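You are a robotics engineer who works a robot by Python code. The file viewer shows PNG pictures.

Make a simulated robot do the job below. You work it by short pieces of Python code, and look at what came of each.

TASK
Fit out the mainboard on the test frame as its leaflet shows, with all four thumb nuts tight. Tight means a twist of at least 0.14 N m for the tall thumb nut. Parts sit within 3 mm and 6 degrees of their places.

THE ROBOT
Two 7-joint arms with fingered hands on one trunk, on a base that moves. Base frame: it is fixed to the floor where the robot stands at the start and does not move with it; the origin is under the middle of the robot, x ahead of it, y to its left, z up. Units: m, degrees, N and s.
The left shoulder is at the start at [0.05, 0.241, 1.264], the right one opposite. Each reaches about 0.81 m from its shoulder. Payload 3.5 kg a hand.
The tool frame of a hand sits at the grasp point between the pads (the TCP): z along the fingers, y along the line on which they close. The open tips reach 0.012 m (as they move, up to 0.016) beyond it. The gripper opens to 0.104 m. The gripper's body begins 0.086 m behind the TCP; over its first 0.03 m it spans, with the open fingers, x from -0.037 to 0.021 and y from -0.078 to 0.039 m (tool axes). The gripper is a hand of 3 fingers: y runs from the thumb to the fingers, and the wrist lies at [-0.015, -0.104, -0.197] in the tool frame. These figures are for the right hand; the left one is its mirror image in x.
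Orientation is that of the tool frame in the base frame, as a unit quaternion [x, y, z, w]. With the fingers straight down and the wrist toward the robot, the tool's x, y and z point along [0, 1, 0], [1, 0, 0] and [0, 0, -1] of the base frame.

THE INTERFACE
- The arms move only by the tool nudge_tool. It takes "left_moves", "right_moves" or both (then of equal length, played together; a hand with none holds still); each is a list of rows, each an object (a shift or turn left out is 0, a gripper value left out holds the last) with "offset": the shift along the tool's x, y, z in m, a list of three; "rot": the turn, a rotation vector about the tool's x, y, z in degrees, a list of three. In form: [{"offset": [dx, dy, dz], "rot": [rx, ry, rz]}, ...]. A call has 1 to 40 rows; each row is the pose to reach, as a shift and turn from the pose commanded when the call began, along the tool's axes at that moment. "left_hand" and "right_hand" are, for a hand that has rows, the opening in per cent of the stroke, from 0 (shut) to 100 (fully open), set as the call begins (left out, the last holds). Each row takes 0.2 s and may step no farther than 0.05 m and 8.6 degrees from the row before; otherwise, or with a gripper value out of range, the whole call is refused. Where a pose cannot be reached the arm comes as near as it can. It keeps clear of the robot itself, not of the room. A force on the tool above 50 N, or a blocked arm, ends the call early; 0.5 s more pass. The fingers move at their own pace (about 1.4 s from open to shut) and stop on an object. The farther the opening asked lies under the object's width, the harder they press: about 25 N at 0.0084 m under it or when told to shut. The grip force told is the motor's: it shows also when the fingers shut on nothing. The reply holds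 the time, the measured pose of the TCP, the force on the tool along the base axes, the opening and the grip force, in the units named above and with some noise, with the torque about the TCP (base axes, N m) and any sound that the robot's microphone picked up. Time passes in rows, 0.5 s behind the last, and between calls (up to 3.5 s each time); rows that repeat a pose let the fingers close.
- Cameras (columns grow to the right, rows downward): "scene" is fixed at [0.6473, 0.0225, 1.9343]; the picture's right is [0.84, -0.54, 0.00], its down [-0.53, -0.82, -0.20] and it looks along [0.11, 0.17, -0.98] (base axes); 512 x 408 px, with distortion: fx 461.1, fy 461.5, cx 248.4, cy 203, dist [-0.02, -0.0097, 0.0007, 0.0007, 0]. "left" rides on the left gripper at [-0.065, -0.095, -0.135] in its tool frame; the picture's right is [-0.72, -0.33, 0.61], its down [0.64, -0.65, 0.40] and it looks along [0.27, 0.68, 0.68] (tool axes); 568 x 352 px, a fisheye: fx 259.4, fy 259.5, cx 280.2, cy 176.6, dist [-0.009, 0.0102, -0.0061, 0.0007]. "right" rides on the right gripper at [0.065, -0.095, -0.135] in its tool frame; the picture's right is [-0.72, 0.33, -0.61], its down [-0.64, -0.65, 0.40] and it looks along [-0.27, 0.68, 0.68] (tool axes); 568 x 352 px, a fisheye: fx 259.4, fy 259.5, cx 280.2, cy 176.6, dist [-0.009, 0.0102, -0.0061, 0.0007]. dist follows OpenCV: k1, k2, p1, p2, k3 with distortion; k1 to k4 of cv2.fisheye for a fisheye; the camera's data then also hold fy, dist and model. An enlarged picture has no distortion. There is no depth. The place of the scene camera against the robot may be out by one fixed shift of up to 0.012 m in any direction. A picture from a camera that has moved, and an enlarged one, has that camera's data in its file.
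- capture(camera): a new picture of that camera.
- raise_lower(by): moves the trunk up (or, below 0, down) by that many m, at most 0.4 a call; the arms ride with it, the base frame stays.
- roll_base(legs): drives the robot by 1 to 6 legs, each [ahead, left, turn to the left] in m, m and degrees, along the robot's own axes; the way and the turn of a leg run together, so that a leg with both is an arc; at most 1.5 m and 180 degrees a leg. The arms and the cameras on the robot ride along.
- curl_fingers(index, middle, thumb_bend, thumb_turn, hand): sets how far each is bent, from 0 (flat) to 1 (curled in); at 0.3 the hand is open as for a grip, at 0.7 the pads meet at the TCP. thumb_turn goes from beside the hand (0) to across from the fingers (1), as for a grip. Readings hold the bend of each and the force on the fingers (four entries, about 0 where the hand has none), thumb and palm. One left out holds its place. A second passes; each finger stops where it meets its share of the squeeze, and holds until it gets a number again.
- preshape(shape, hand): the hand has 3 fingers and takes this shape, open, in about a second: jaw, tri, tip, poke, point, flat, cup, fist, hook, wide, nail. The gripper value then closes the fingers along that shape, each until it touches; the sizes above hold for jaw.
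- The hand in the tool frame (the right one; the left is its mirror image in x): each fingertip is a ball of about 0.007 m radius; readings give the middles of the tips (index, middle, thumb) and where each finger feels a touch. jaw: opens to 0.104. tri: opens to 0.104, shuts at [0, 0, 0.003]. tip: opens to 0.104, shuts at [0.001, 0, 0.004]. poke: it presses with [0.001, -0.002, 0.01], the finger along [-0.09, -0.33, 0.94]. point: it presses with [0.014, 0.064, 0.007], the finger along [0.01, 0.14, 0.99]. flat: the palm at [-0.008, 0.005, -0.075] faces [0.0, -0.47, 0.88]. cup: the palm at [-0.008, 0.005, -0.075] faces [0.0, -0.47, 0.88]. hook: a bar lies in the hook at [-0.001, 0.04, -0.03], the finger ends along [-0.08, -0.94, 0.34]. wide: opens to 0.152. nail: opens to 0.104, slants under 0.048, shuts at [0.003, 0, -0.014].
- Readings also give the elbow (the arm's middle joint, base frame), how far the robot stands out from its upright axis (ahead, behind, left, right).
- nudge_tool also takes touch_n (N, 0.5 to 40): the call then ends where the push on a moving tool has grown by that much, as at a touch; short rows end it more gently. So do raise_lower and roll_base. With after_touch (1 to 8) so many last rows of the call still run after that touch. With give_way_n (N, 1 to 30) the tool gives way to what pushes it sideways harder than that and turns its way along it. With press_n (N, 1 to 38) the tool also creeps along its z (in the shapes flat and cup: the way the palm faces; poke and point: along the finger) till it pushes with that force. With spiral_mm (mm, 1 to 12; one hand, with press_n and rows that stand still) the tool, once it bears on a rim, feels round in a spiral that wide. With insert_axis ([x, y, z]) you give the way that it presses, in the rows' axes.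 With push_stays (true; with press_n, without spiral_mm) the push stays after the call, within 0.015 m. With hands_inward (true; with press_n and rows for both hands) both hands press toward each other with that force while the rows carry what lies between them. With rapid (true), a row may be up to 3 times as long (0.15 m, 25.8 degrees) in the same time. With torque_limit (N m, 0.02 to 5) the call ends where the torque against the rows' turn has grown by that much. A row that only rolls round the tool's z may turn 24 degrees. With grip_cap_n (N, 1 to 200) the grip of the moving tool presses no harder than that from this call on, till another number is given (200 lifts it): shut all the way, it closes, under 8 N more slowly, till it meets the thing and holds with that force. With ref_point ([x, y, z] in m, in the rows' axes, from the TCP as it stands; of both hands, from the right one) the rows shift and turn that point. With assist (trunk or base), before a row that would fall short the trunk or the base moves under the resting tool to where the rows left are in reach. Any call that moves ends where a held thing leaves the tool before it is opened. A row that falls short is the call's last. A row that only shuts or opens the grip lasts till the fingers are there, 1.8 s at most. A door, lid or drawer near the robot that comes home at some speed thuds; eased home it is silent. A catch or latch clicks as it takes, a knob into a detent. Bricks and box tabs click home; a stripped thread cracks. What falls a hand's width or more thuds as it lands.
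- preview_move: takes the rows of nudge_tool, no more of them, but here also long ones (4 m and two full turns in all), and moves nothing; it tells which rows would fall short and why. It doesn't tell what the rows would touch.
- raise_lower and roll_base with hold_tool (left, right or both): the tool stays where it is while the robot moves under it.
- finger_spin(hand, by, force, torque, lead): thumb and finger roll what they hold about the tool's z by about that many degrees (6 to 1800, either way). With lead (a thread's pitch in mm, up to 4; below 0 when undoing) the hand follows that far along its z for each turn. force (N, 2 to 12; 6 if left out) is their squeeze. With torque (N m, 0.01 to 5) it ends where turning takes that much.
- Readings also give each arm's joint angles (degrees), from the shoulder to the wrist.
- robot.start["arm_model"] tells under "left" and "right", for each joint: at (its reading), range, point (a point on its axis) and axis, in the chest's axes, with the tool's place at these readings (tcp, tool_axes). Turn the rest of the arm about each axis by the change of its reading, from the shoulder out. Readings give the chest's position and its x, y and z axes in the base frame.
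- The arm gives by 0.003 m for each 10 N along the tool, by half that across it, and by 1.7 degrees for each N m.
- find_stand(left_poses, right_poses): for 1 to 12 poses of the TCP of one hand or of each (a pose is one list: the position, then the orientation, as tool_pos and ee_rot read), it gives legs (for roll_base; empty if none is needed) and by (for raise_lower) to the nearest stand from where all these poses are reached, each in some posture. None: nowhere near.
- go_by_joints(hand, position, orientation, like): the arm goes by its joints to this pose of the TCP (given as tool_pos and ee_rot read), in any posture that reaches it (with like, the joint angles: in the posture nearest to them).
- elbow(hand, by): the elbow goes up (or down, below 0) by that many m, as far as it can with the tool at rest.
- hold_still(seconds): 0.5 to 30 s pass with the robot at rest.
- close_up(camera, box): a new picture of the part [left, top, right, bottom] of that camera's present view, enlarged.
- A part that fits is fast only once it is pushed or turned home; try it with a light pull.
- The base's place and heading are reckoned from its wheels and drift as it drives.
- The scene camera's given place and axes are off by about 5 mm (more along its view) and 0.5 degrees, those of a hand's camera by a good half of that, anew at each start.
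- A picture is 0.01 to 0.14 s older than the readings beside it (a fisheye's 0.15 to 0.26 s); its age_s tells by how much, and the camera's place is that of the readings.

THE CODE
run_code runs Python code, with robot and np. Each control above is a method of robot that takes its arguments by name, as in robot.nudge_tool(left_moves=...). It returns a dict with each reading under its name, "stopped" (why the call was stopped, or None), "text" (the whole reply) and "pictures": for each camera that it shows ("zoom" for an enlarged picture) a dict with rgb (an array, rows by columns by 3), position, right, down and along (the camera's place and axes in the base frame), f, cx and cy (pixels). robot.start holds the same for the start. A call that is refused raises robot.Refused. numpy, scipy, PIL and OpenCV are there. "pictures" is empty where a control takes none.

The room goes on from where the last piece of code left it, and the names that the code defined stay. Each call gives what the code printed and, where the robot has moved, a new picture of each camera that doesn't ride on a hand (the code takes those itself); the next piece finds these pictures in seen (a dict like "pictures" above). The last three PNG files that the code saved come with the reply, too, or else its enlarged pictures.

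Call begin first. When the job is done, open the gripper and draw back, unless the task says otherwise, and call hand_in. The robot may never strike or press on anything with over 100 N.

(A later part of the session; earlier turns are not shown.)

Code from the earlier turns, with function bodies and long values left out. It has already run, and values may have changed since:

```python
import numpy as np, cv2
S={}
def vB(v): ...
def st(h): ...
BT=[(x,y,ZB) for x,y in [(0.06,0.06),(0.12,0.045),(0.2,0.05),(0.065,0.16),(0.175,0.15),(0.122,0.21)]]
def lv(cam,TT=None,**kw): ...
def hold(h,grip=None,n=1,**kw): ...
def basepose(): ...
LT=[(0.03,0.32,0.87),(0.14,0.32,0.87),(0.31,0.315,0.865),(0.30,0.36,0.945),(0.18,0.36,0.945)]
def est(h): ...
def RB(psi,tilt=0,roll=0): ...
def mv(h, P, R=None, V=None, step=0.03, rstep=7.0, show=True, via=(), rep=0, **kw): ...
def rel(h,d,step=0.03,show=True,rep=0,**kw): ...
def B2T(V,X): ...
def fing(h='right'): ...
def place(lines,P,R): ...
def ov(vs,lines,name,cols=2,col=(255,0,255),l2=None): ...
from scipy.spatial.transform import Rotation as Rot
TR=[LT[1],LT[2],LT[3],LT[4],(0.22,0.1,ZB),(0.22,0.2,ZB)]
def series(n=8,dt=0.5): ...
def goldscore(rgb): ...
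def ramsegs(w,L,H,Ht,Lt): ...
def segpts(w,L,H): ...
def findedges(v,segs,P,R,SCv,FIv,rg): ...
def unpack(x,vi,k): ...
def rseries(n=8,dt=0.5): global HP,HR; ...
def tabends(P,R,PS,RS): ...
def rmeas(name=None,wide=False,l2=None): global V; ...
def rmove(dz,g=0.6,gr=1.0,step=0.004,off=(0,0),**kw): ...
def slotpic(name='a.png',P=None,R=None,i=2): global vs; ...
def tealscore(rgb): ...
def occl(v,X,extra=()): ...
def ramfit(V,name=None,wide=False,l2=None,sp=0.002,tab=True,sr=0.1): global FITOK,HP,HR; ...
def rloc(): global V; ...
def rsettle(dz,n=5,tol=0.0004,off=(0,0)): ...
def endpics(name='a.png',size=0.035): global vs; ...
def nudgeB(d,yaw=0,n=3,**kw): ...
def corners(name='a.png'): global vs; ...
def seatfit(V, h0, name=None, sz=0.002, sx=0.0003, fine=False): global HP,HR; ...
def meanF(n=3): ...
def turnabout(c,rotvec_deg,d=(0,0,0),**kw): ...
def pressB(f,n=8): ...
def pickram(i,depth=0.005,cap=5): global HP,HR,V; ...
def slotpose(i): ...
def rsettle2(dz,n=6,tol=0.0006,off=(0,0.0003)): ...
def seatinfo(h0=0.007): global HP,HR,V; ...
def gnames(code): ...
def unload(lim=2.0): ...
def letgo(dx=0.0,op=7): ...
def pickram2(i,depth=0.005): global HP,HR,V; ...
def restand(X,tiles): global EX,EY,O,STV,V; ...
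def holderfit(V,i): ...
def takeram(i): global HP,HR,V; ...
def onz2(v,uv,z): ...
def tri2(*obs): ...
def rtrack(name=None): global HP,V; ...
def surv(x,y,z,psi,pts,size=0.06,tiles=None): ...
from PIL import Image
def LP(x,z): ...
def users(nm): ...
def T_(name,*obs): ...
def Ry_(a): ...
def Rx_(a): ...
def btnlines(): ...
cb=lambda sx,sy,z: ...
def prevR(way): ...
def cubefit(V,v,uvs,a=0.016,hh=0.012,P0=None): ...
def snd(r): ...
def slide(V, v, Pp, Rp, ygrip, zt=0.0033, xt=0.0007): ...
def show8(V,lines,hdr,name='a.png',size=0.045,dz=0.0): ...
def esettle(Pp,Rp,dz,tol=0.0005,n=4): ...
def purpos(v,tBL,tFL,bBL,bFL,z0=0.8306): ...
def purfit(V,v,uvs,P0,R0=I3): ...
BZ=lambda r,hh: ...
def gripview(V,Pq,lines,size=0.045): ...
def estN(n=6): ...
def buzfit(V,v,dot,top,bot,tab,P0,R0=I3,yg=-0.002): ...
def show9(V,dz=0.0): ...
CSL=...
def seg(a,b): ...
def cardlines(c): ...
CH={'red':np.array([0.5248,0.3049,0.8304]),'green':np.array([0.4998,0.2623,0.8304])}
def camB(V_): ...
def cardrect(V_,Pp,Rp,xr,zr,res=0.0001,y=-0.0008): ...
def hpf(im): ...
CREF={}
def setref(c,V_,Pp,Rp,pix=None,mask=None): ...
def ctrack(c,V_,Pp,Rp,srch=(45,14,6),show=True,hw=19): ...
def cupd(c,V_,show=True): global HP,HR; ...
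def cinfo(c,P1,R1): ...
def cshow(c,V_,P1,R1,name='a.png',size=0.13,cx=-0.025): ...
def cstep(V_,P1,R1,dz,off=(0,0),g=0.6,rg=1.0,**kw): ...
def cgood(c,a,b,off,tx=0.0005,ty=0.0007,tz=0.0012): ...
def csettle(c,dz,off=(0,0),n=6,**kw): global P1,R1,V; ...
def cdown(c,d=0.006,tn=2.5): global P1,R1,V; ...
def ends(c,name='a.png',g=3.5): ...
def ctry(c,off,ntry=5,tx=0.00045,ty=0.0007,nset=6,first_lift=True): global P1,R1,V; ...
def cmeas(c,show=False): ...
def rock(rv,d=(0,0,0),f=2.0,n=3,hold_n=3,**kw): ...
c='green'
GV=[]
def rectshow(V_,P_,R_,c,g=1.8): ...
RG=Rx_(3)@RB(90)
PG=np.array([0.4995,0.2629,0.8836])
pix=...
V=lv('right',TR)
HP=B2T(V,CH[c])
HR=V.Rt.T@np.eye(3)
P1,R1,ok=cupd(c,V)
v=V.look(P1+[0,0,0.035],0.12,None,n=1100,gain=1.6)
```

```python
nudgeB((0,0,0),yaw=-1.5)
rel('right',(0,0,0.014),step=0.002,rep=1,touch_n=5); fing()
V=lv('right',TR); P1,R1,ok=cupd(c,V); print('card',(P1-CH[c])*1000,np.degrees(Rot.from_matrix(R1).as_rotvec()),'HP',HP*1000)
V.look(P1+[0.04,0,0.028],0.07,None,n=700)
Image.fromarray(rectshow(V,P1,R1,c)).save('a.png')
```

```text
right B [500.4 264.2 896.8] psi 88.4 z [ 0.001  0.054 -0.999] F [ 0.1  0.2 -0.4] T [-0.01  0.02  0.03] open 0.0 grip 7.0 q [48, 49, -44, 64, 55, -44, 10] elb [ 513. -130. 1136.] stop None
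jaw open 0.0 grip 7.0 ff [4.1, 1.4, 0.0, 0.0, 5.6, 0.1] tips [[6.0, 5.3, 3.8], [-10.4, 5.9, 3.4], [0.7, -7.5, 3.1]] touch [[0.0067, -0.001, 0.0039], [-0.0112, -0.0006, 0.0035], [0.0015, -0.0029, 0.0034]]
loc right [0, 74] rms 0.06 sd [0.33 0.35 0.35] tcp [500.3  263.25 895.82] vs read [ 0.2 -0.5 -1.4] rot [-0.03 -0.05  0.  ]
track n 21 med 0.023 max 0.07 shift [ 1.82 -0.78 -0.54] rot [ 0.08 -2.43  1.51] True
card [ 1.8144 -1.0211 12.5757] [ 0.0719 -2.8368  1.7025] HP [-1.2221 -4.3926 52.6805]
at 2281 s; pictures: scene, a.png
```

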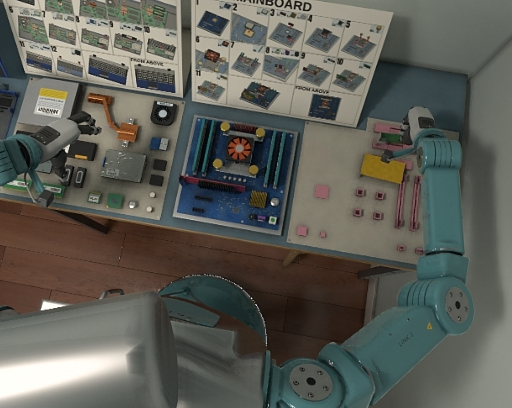

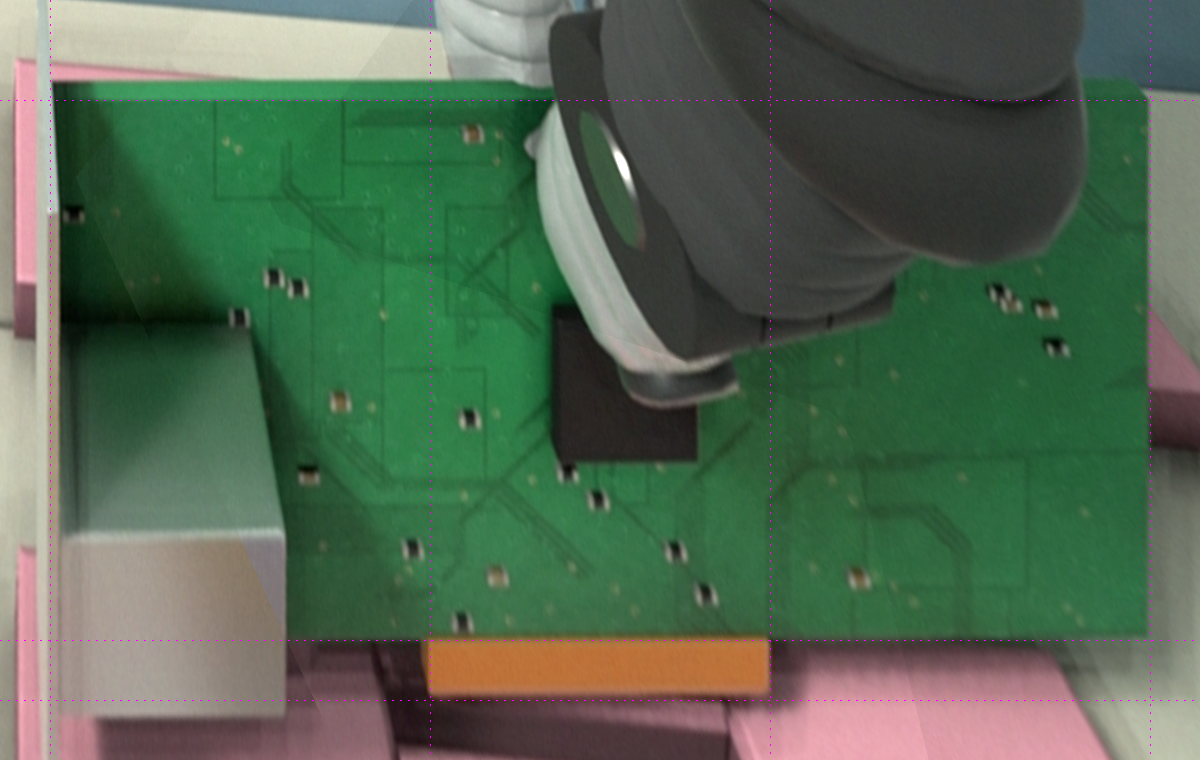

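```python
CREF_old=CREF[c].copy()
pix2=[p for p in pix if p not in [(545,150),(611,194),(657,126),(535,290)]]+[(705,594),(859,578),(1003,298),(1046,309),(1056,347),(935,520),(800,470),(1020,465),(825,420),(1075,615)]
setref(c,V,P1,R1,pix2)
def cp(tiles=None):
    global V,P1,R1
    V=lv('right',TR if tiles is None else tiles); P1,R1,ok=cupd(c,V)
    print('card',(P1*1000).round(1),np.degrees(Rot.from_matrix(R1).as_rotvec()).round(2),'HP',(HP*1000).round(2),'rel',np.degrees(Rot.from_matrix(RB(90)@HR).as_rotvec()).round(2)); return ok
hold('right',n=10); cp()
rel('right',(0,0,0.03),step=0.005,rep=1); cp()
fing()
```

```text
loc right [0, 74] rms 0.06 sd [0.33 0.35 0.34] tcp [500.41 264.27 897.16] vs read [0.4 0.5 0.1] rot [ 0.01 -0.06 -0.02]
track n 30 med 0.016 max 0.12 shift [-0.12 -0.12  0.18] rot [0.03 0.08 0.03] True
card [501.5 262.6 844.5] [ 0.13 -2.74  1.71] HP [-1.1  -4.5  52.49] rel [-2.9  -2.67  3.4 ]
right B [501.2 263.3 928.4] psi 88.4 z [ 0.001  0.054 -0.999] F [-0.8  0.2 -1.1] T [ 0.04 -0.04  0.03] open 0.0004 grip 7.2 q [49, 52, -44, 68, 55, -48, 12] elb [ 523. -131. 1145.] stop None
loc right [0, 71] rms 0.06 sd [0.39 0.41 0.36] tcp [500.43 263.98 927.46] vs read [-0.7  0.9 -0.8] rot [ 0.04 -0.03 -0.03]
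track n 30 med 0.02 max 0.11 shift [-0.45  0.36  0.39] rot [-0.03  0.56  0.31] True
card [501.  262.6 875.2] [ 0.1  -2.2   2.06] HP [-0.64 -4.13 52.12] rel [-2.92 -2.1   3.69]
jaw open 0.0004 grip 7.2 ff [4.6, 1.3, 0.0, 0.0, 5.9, 0.0] tips [[6.0, 5.3, 3.8], [-10.0, 6.2, 2.8], [0.7, -7.5, 3.1]] touch [[0.0056, -0.0015, 0.0036], [-0.0118, 0.0002, 0.0024], [0.0012, -0.0028, 0.0029]]
at 2285 s; pictures: scene, 6972_zoom.png, 6973_zoom.png, 6974_zoom.png
```

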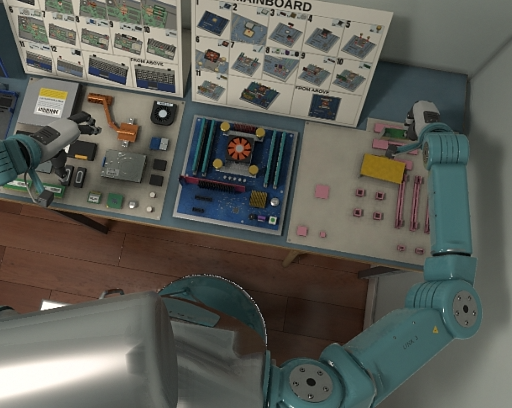

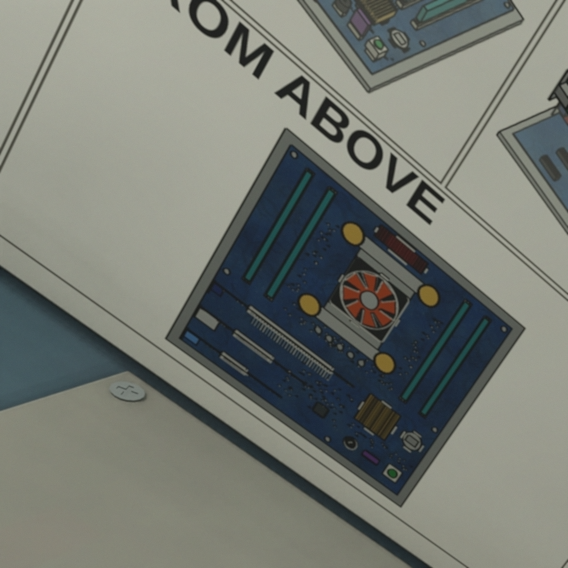

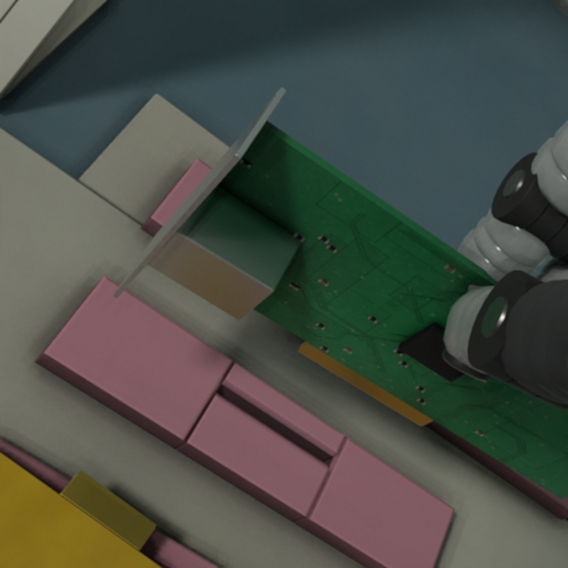

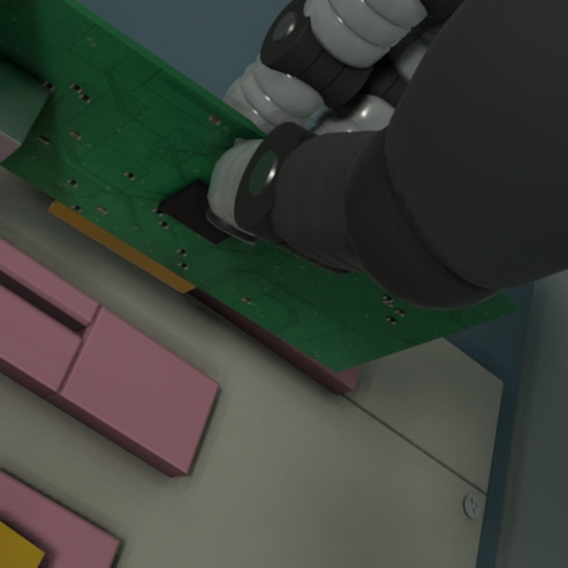

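```python
rel('right',(0,0,0.06),step=0.012,rep=0,show=False)
Rc=est('right').Rt
mv('right',np.array([0.49,0.12,0.99]),Rc,None,step=0.02,rep=0)
mv('right',np.array([0.36,0.05,0.99]),Rc,None,step=0.02,rep=1)
fing()
print(restand(-0.19,BT+LT[:5])); print(basepose())
PS=CSL[c]
V,P1,R1,ok,a,b=cmeas(c,True); print(HP*1000)
cshow(c,V,P1,R1,size=0.2,cx=0)
```

```text
right B [489.2 119.2 987.8] psi 88.4 z [ 0.001  0.054 -0.999] F [ 0.1 -0.   0.1] T [-0.01  0.02  0.01] open 0.0005 grip 6.8 q [27, 86, -38, 113, 54, -44, 42] elb [ 601. -250. 1246.] stop None
right B [358.7  49.1 994.8] psi 88.4 z [ 0.001  0.054 -0.999] F [ 0.3 -0.9 -1.4] T [-0.01 -0.02  0.  ] open 0.0005 grip 6.6 q [29, 79, -43, 140, 33, -68, 68] elb [ 593. -238. 1214.] stop None
jaw open 0.0005 grip 6.6 ff [4.5, 1.5, 0.0, 0.1, 5.9, 0.0] tips [[6.0, 5.3, 3.8], [-10.0, 6.2, 2.8], [0.7, -7.5, 3.1]] touch [[0.0053, -0.0009, 0.0031], [-0.0109, 0.0002, 0.0024], [0.0013, -0.0014, 0.0035]]
base (array([-0.1887, -0.3476]), np.float64(90.21245974058334)) None
loc right [126, 249] rms 0.18 sd [0.13 0.09 0.16] tcp [111.99  43.5  994.67] vs read [-2.4 -1.3 -0.5] rot [-0.03 -0.02  0.12]
frame moved [2.3 1.6] -0.12 resid [[0.0, 0.0, -0.5]]
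loc right [185, 246] rms 0.20 sd [0.13 0.07 0.13] tcp [111.95  43.49 994.66] vs read [-0.  -0.  -0.5] rot [-0.02 -0.03  0.  ]
right B [111.6  44.1 994.6] psi 88.1 z [-0.001  0.053 -0.999] F [ 0.3  0.4 -0.1] T [ 0.03  0.01 -0.02] open 0.0005 grip 7.1 q [28, 79, -43, 140, 33, -68, 68] elb [ 342. -246. 1215.] stop None
True
(array([-0.1907, -0.3496]), np.float64(90.33447510311672))
track n 29 med 0.031 max 0.16 shift [ 0.84  0.39 -0.06] rot [ 0.42 -0.9   0.03] True
  tabL [39.65 -1.8  85.41] tabR [73.57 -0.58 87.27] rot [ 0.49 -3.13  2.07]
[-1.4711 -3.7136 52.2035]
at 2293 s; pictures: scene, a.png
```

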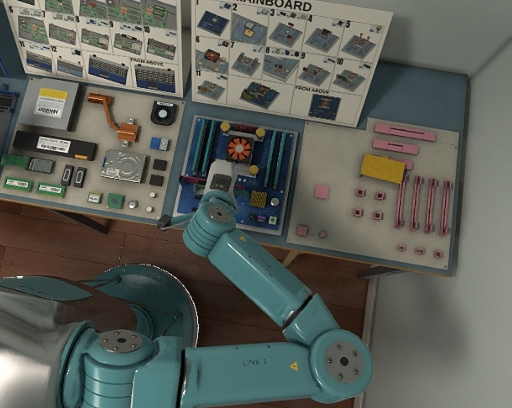

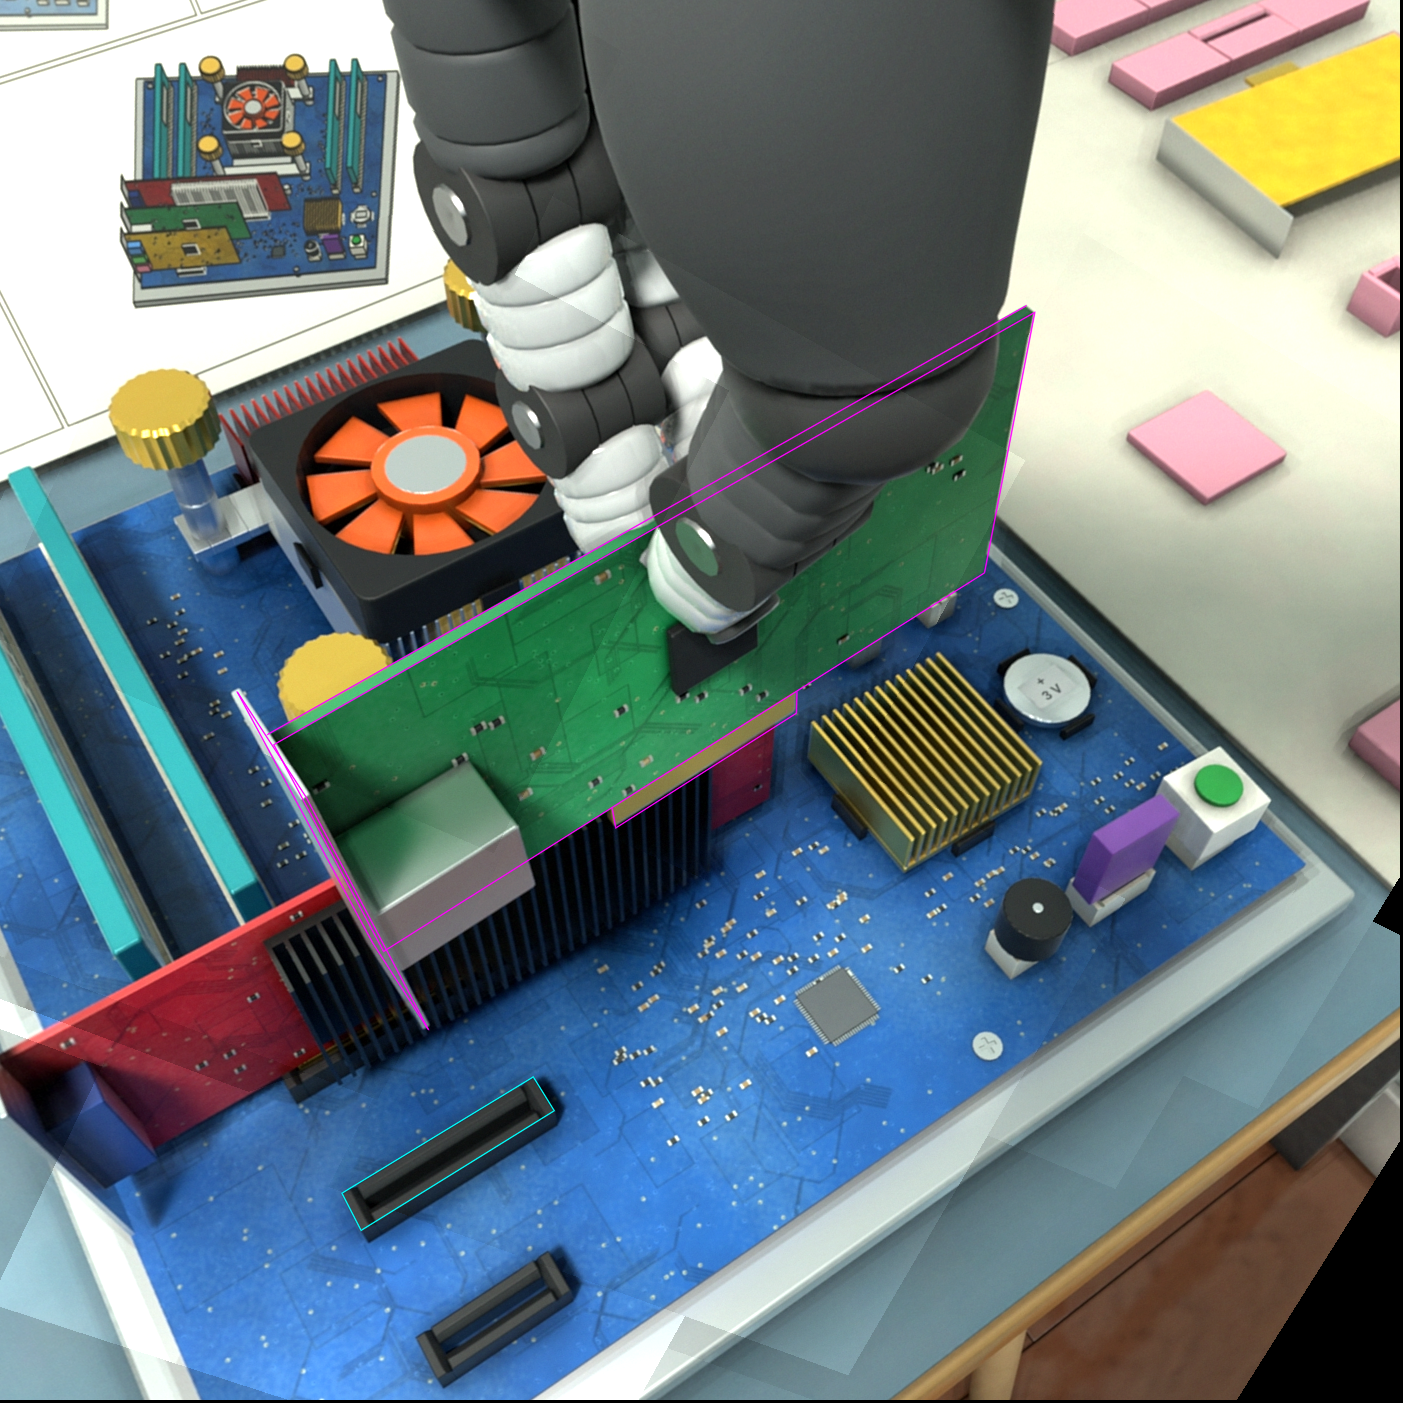

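```python
off=(0.0002,0.0003)
cstep(V,P1,R1,0.075,off,g=1,step=0.012)
V,P1,R1,ok,a,b=cmeas(c)
cstep(V,P1,R1,0.03,off,g=1,step=0.006,touch_n=3); st('right')
V,P1,R1,ok,a,b=cmeas(c)
cstep(V,P1,R1,0.012,off,g=0.8,step=0.004,touch_n=3); st('right')
print(csettle(c,0.009,off,n=4))
ends(c)
cshow(c,V,P1,R1,name='c.png',size=0.16,cx=0);
```

```text
tabL [-17.72  -0.58  70.4 ] tabR [16.28 -0.52 70.54] rot [ 0.01 -0.22  0.09]
right B [ 61.3  46.7 930.9] psi 85.8 z [-0.06   0.043 -0.997] F [-0.3  0.4 -1.3] T [-0.01 -0.02  0.02] open 0.0005 grip 7.2 q [24, 64, -48, 135, 19, -72, 71] elb [ 312. -224. 1140.] stop None
  tabL [-14.62   1.64  22.08] tabR [19.38  1.69 22.09] rot [ 0.01 -0.03  0.08]
right B [ 58.9  45.  915. ] psi 85.9 z [-0.056  0.039 -0.998] F [ 0.2  0.8 -0.4] T [-0.04 -0.01 -0.01] open 0.0005 grip 7.2 q [23, 62, -49, 133, 16, -71, 72] elb [ 308. -227. 1130.] stop None
  tabL [-16.47  -0.26   6.28] tabR [17.53 -0.23  6.35] rot [ 0.09 -0.11  0.05]
  tabL [-16.83   0.78   3.08] tabR [17.17  0.9   3.08] rot [ 0.07 -0.    0.21]
True
at 2301 s; pictures: scene, a.png, b.png, c.png
```

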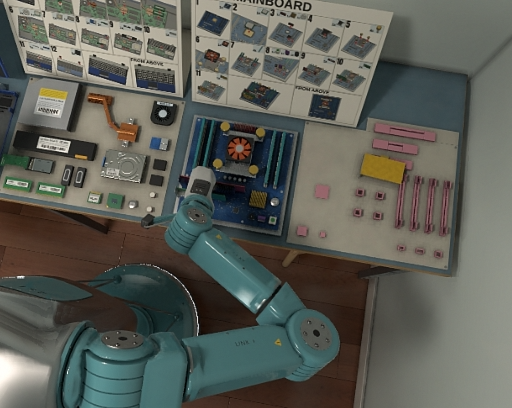

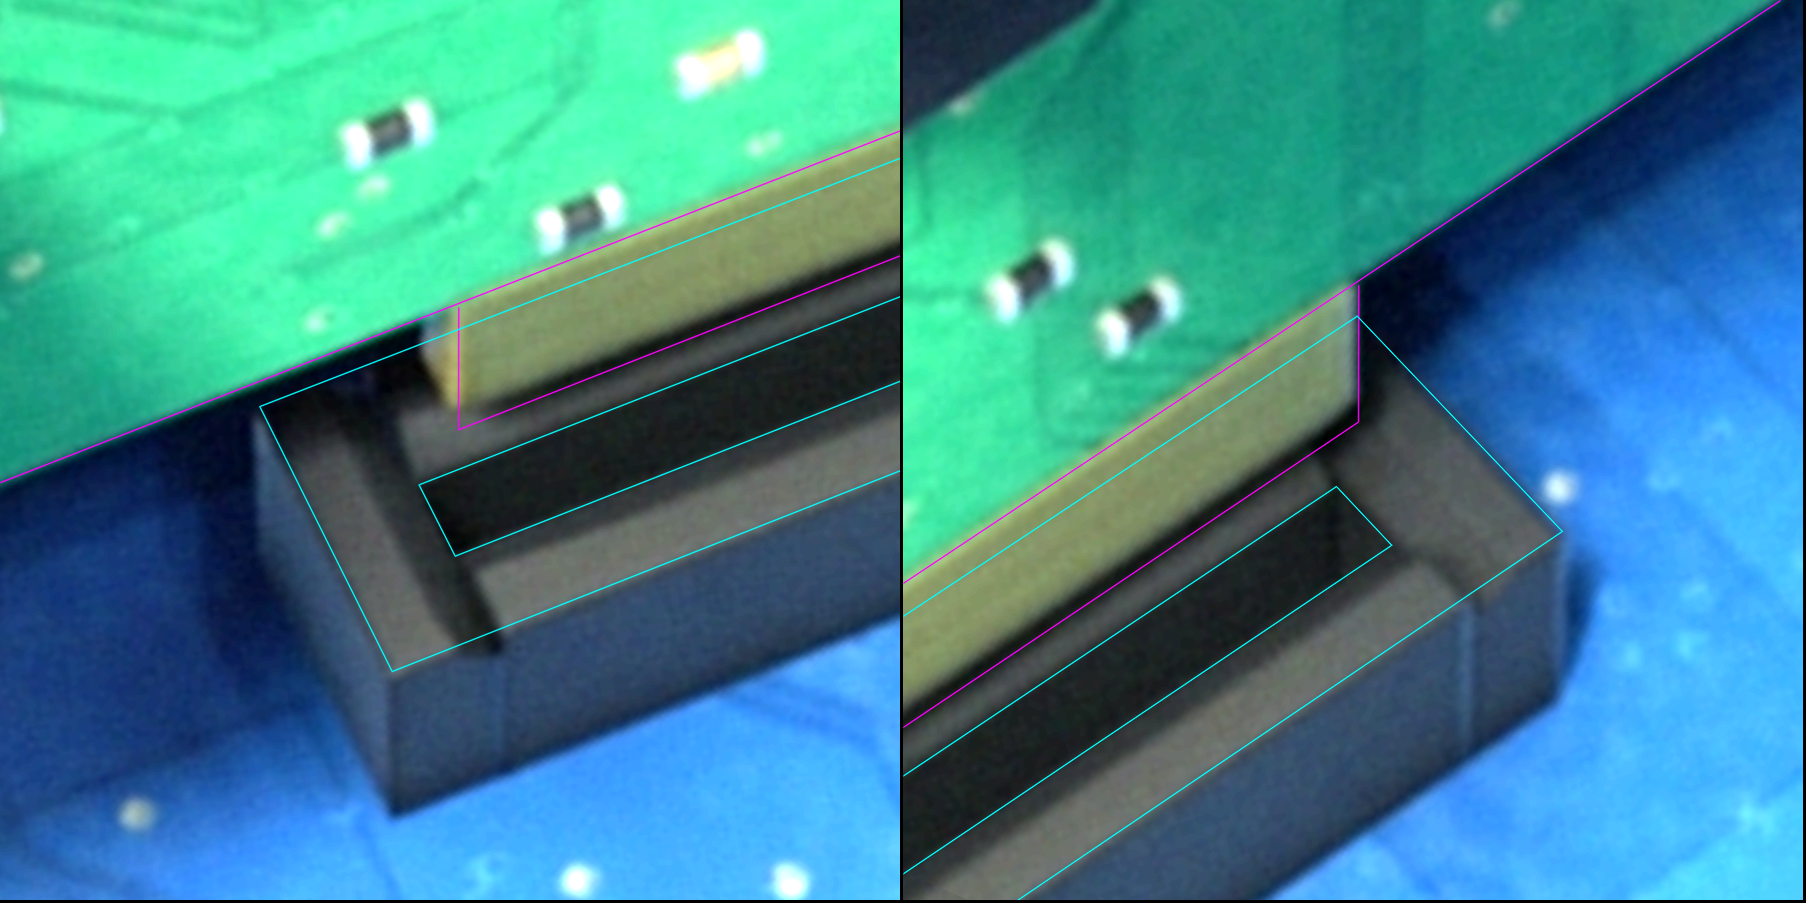

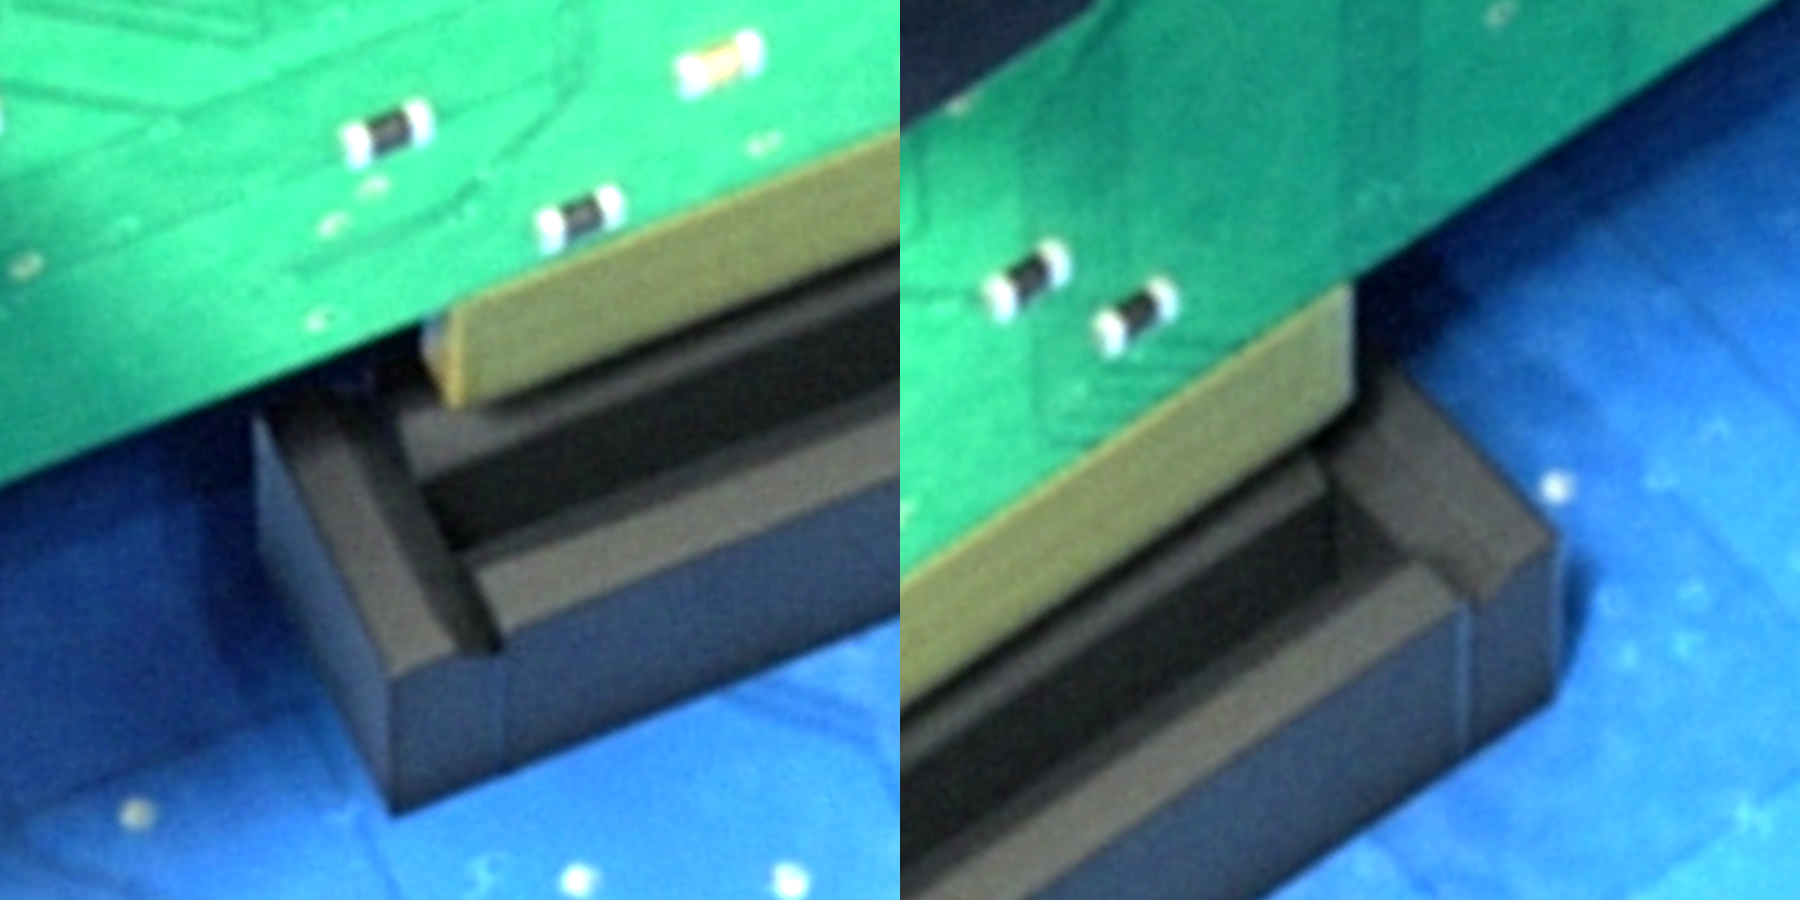

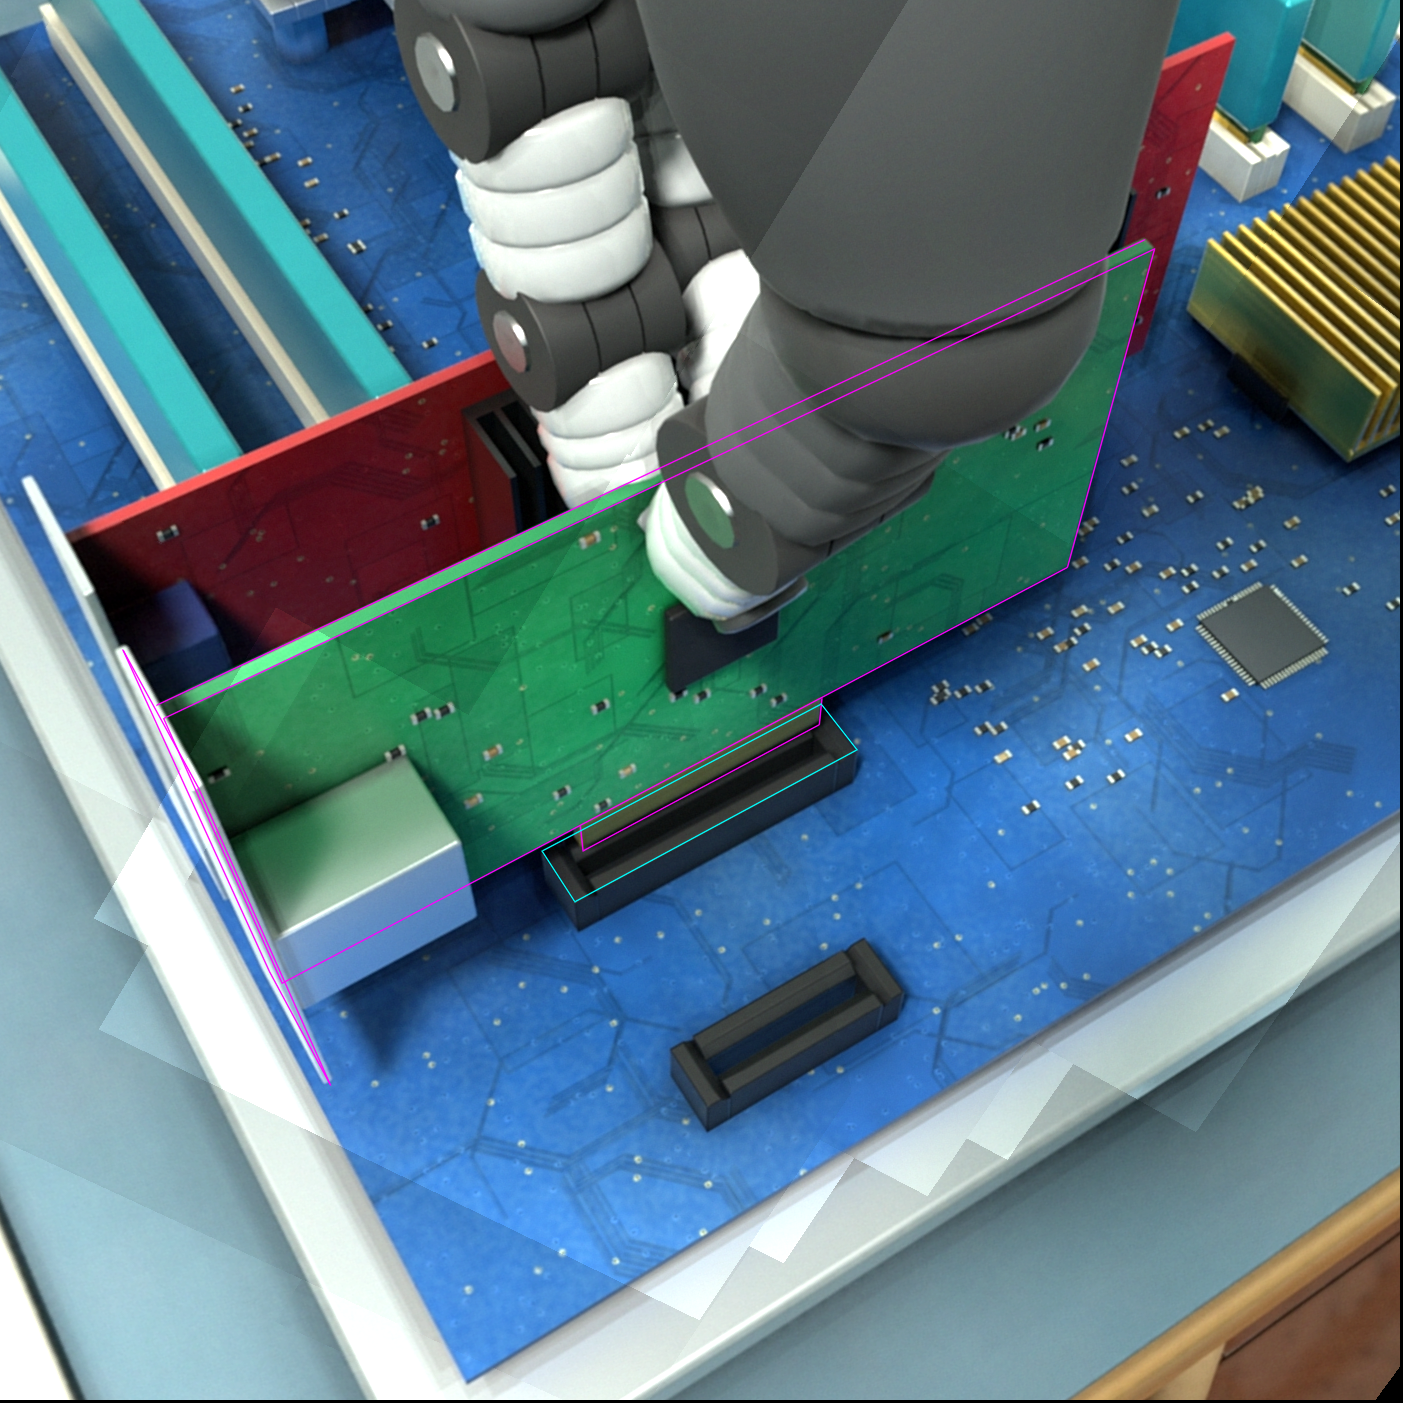

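```python
off=(0.0001,0.0001)
print(ctry(c,off,ntry=1,first_lift=False,ty=0.0005,tx=0.0004)); st('right'); fing()
ends(c)
```

```text
tabL [-16.97   0.7    3.19] tabR [17.03  0.82  3.2 ] rot [ 0.07 -0.03  0.19]
  tabL [-16.81  -0.09   1.07] tabR [17.19  0.03  0.99] rot [0.15 0.12 0.2 ]
down
  tabL [-16.73  -0.06  -0.39] tabR [17.27 -0.   -0.3 ] rot [-0.32 -0.15  0.09]
False
right B [ 58.8  45.5 908.3] psi 85.8 z [-0.059  0.041 -0.997] F [-0.3 -0.3  2.3] T [-0.01 -0.01  0.01] open 0.0009 grip 7.4 q [22, 62, -50, 132, 15, -70, 72] elb [ 306. -226. 1127.] stop None
jaw open 0.0009 grip 7.4 ff [5.0, 1.6, 0.0, 0.1, 6.6, 0.0] tips [[6.0, 5.3, 3.8], [-10.0, 6.2, 2.8], [0.7, -7.5, 3.1]] touch [[0.0059, -0.0006, 0.003], [-0.0108, -0.0002, 0.002], [0.0024, -0.0022, 0.0024]]
at 2304 s; pictures: scene, a.png, b.png
```

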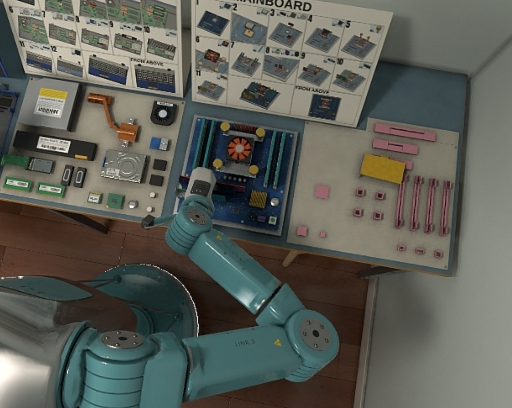

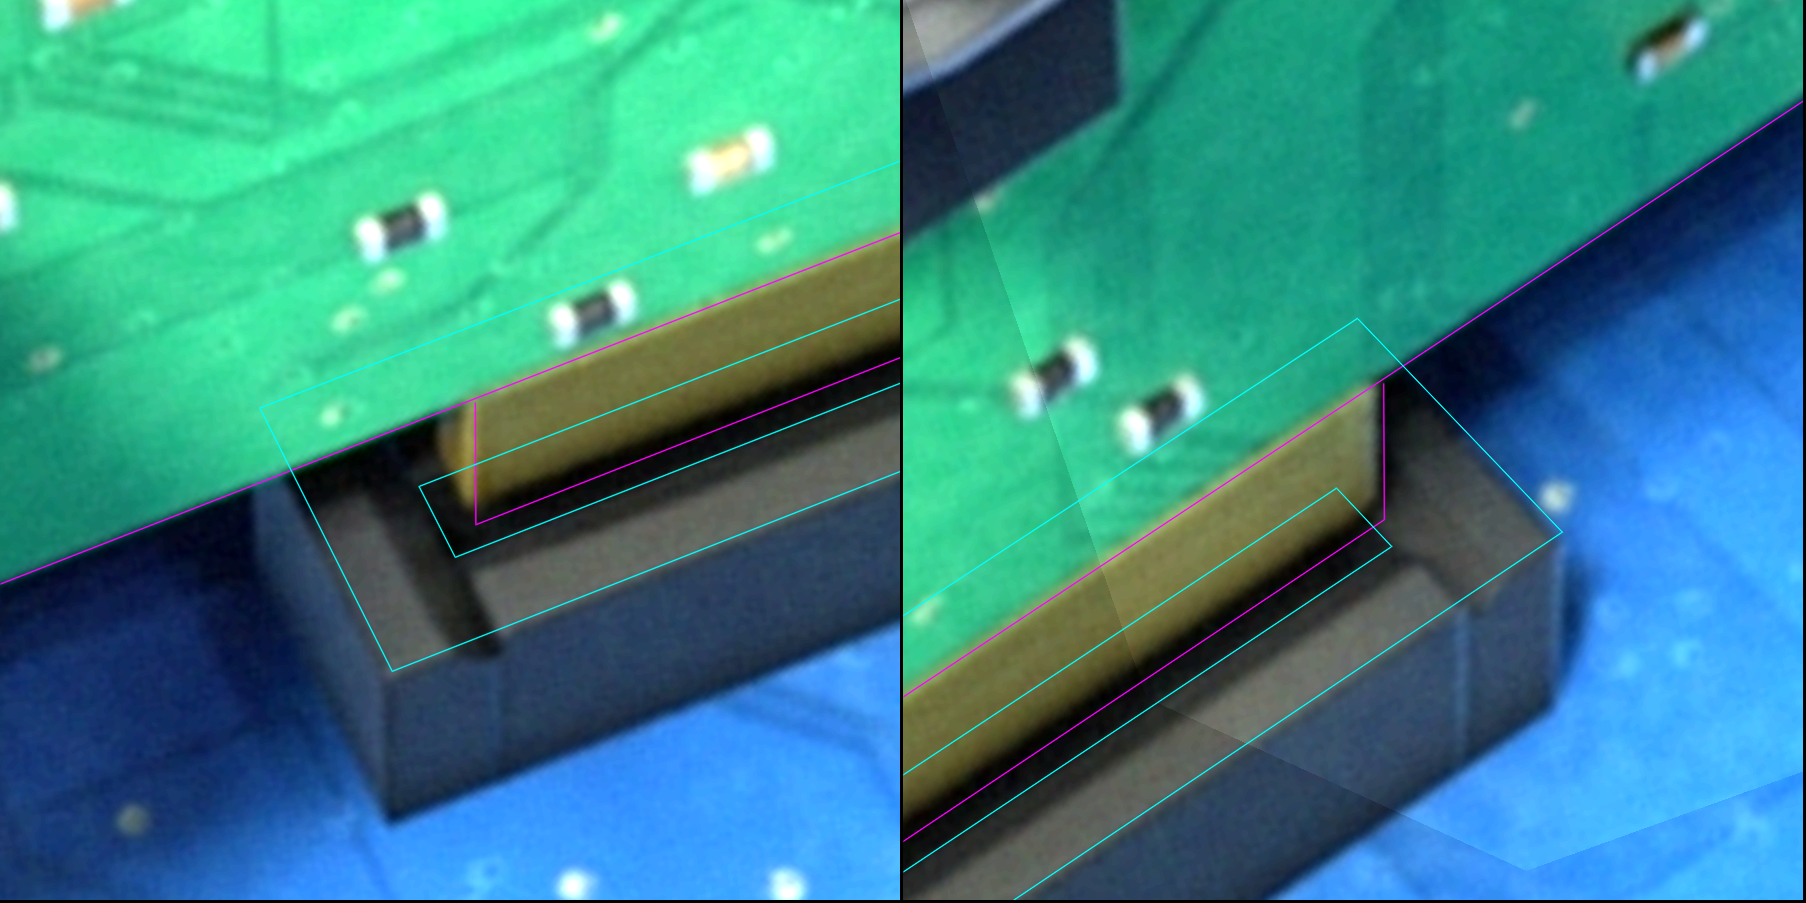

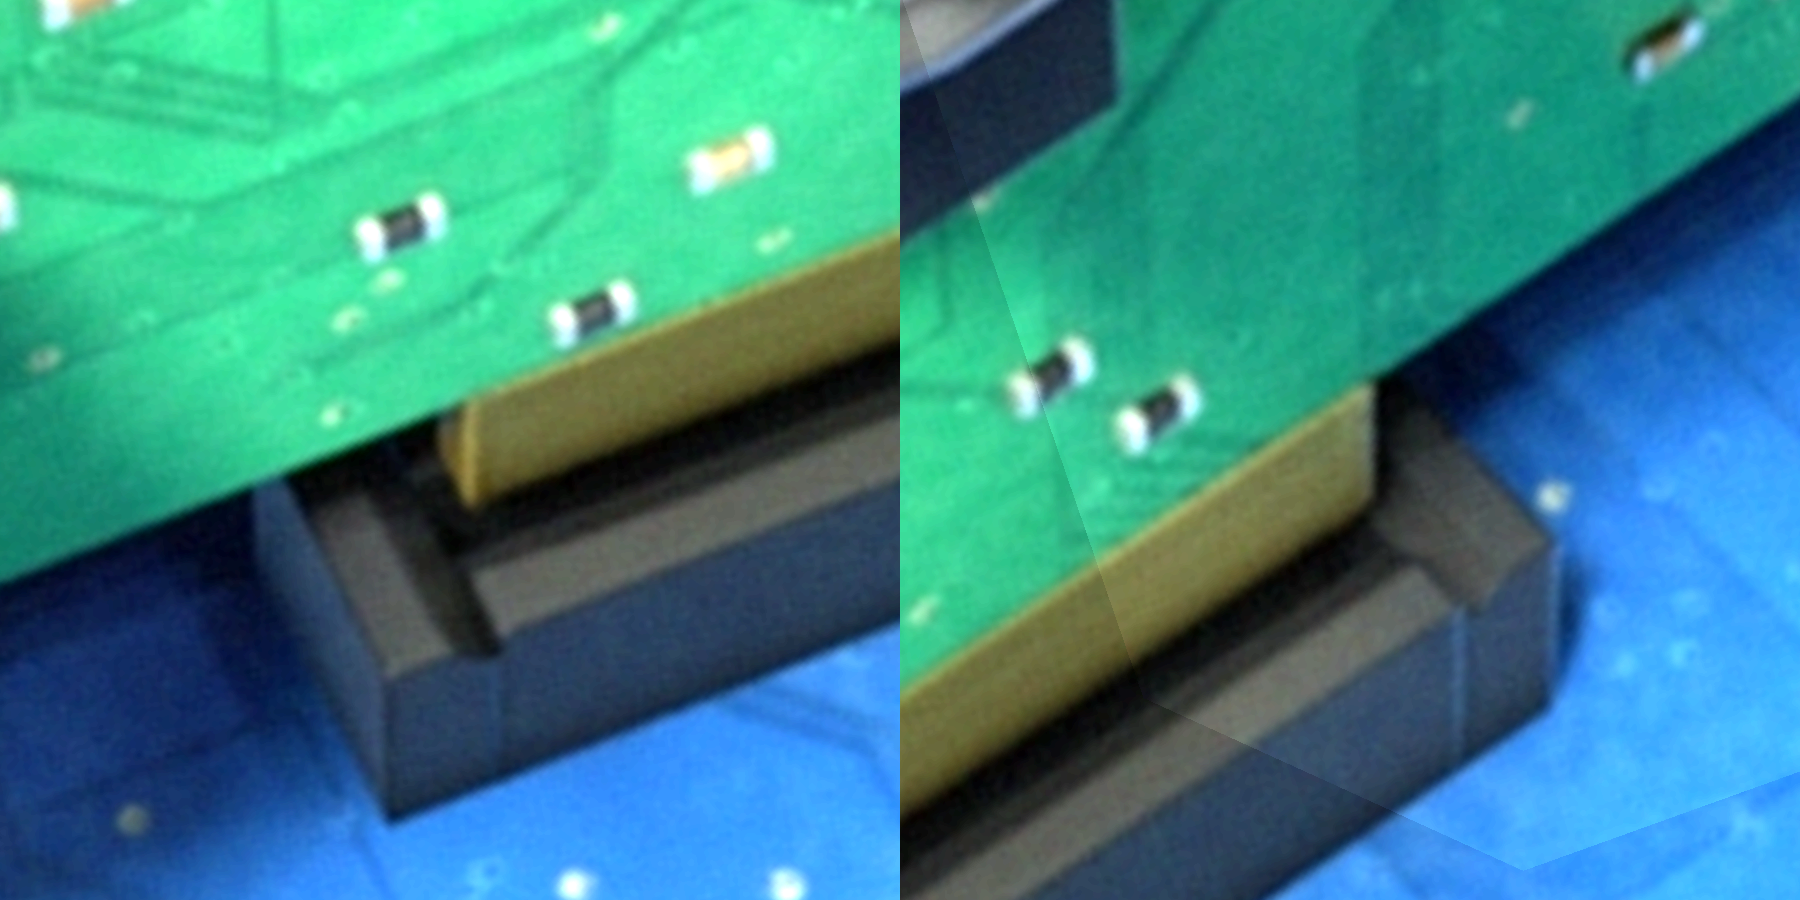

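```python
pressB(4.5,6); print(vB(np.array(S['right_mean force'])).round(2))
V,P1,R1,ok,a,b=cmeas(c); st('right'); fing()
ends(c)
```

```text
[ 0.03 -0.02  3.49]
  tabL [-16.72   0.04  -0.72] tabR [17.28 -0.18 -0.68] rot [-0.55 -0.07 -0.37]
right B [ 58.4  46.3 907.9] psi 85.8 z [-0.059  0.041 -0.997] F [ 0.1 -0.   5.3] T [0.01 0.01 0.01] open 0.0 grip 7.7 q [22, 62, -50, 132, 15, -69, 72] elb [ 307. -229. 1127.] stop None
jaw open 0.0 grip 7.7 ff [4.7, 1.5, 0.0, 0.0, 6.5, 0.0] tips [[6.0, 5.3, 3.8], [-11.7, 5.6, 2.5], [1.2, -6.6, 2.3]] touch [[0.0056, -0.0018, 0.0035], [-0.0119, 0.0008, 0.0018], [0.0009, -0.0017, 0.0033]]
at 2306 s; pictures: scene, a.png, b.png
```

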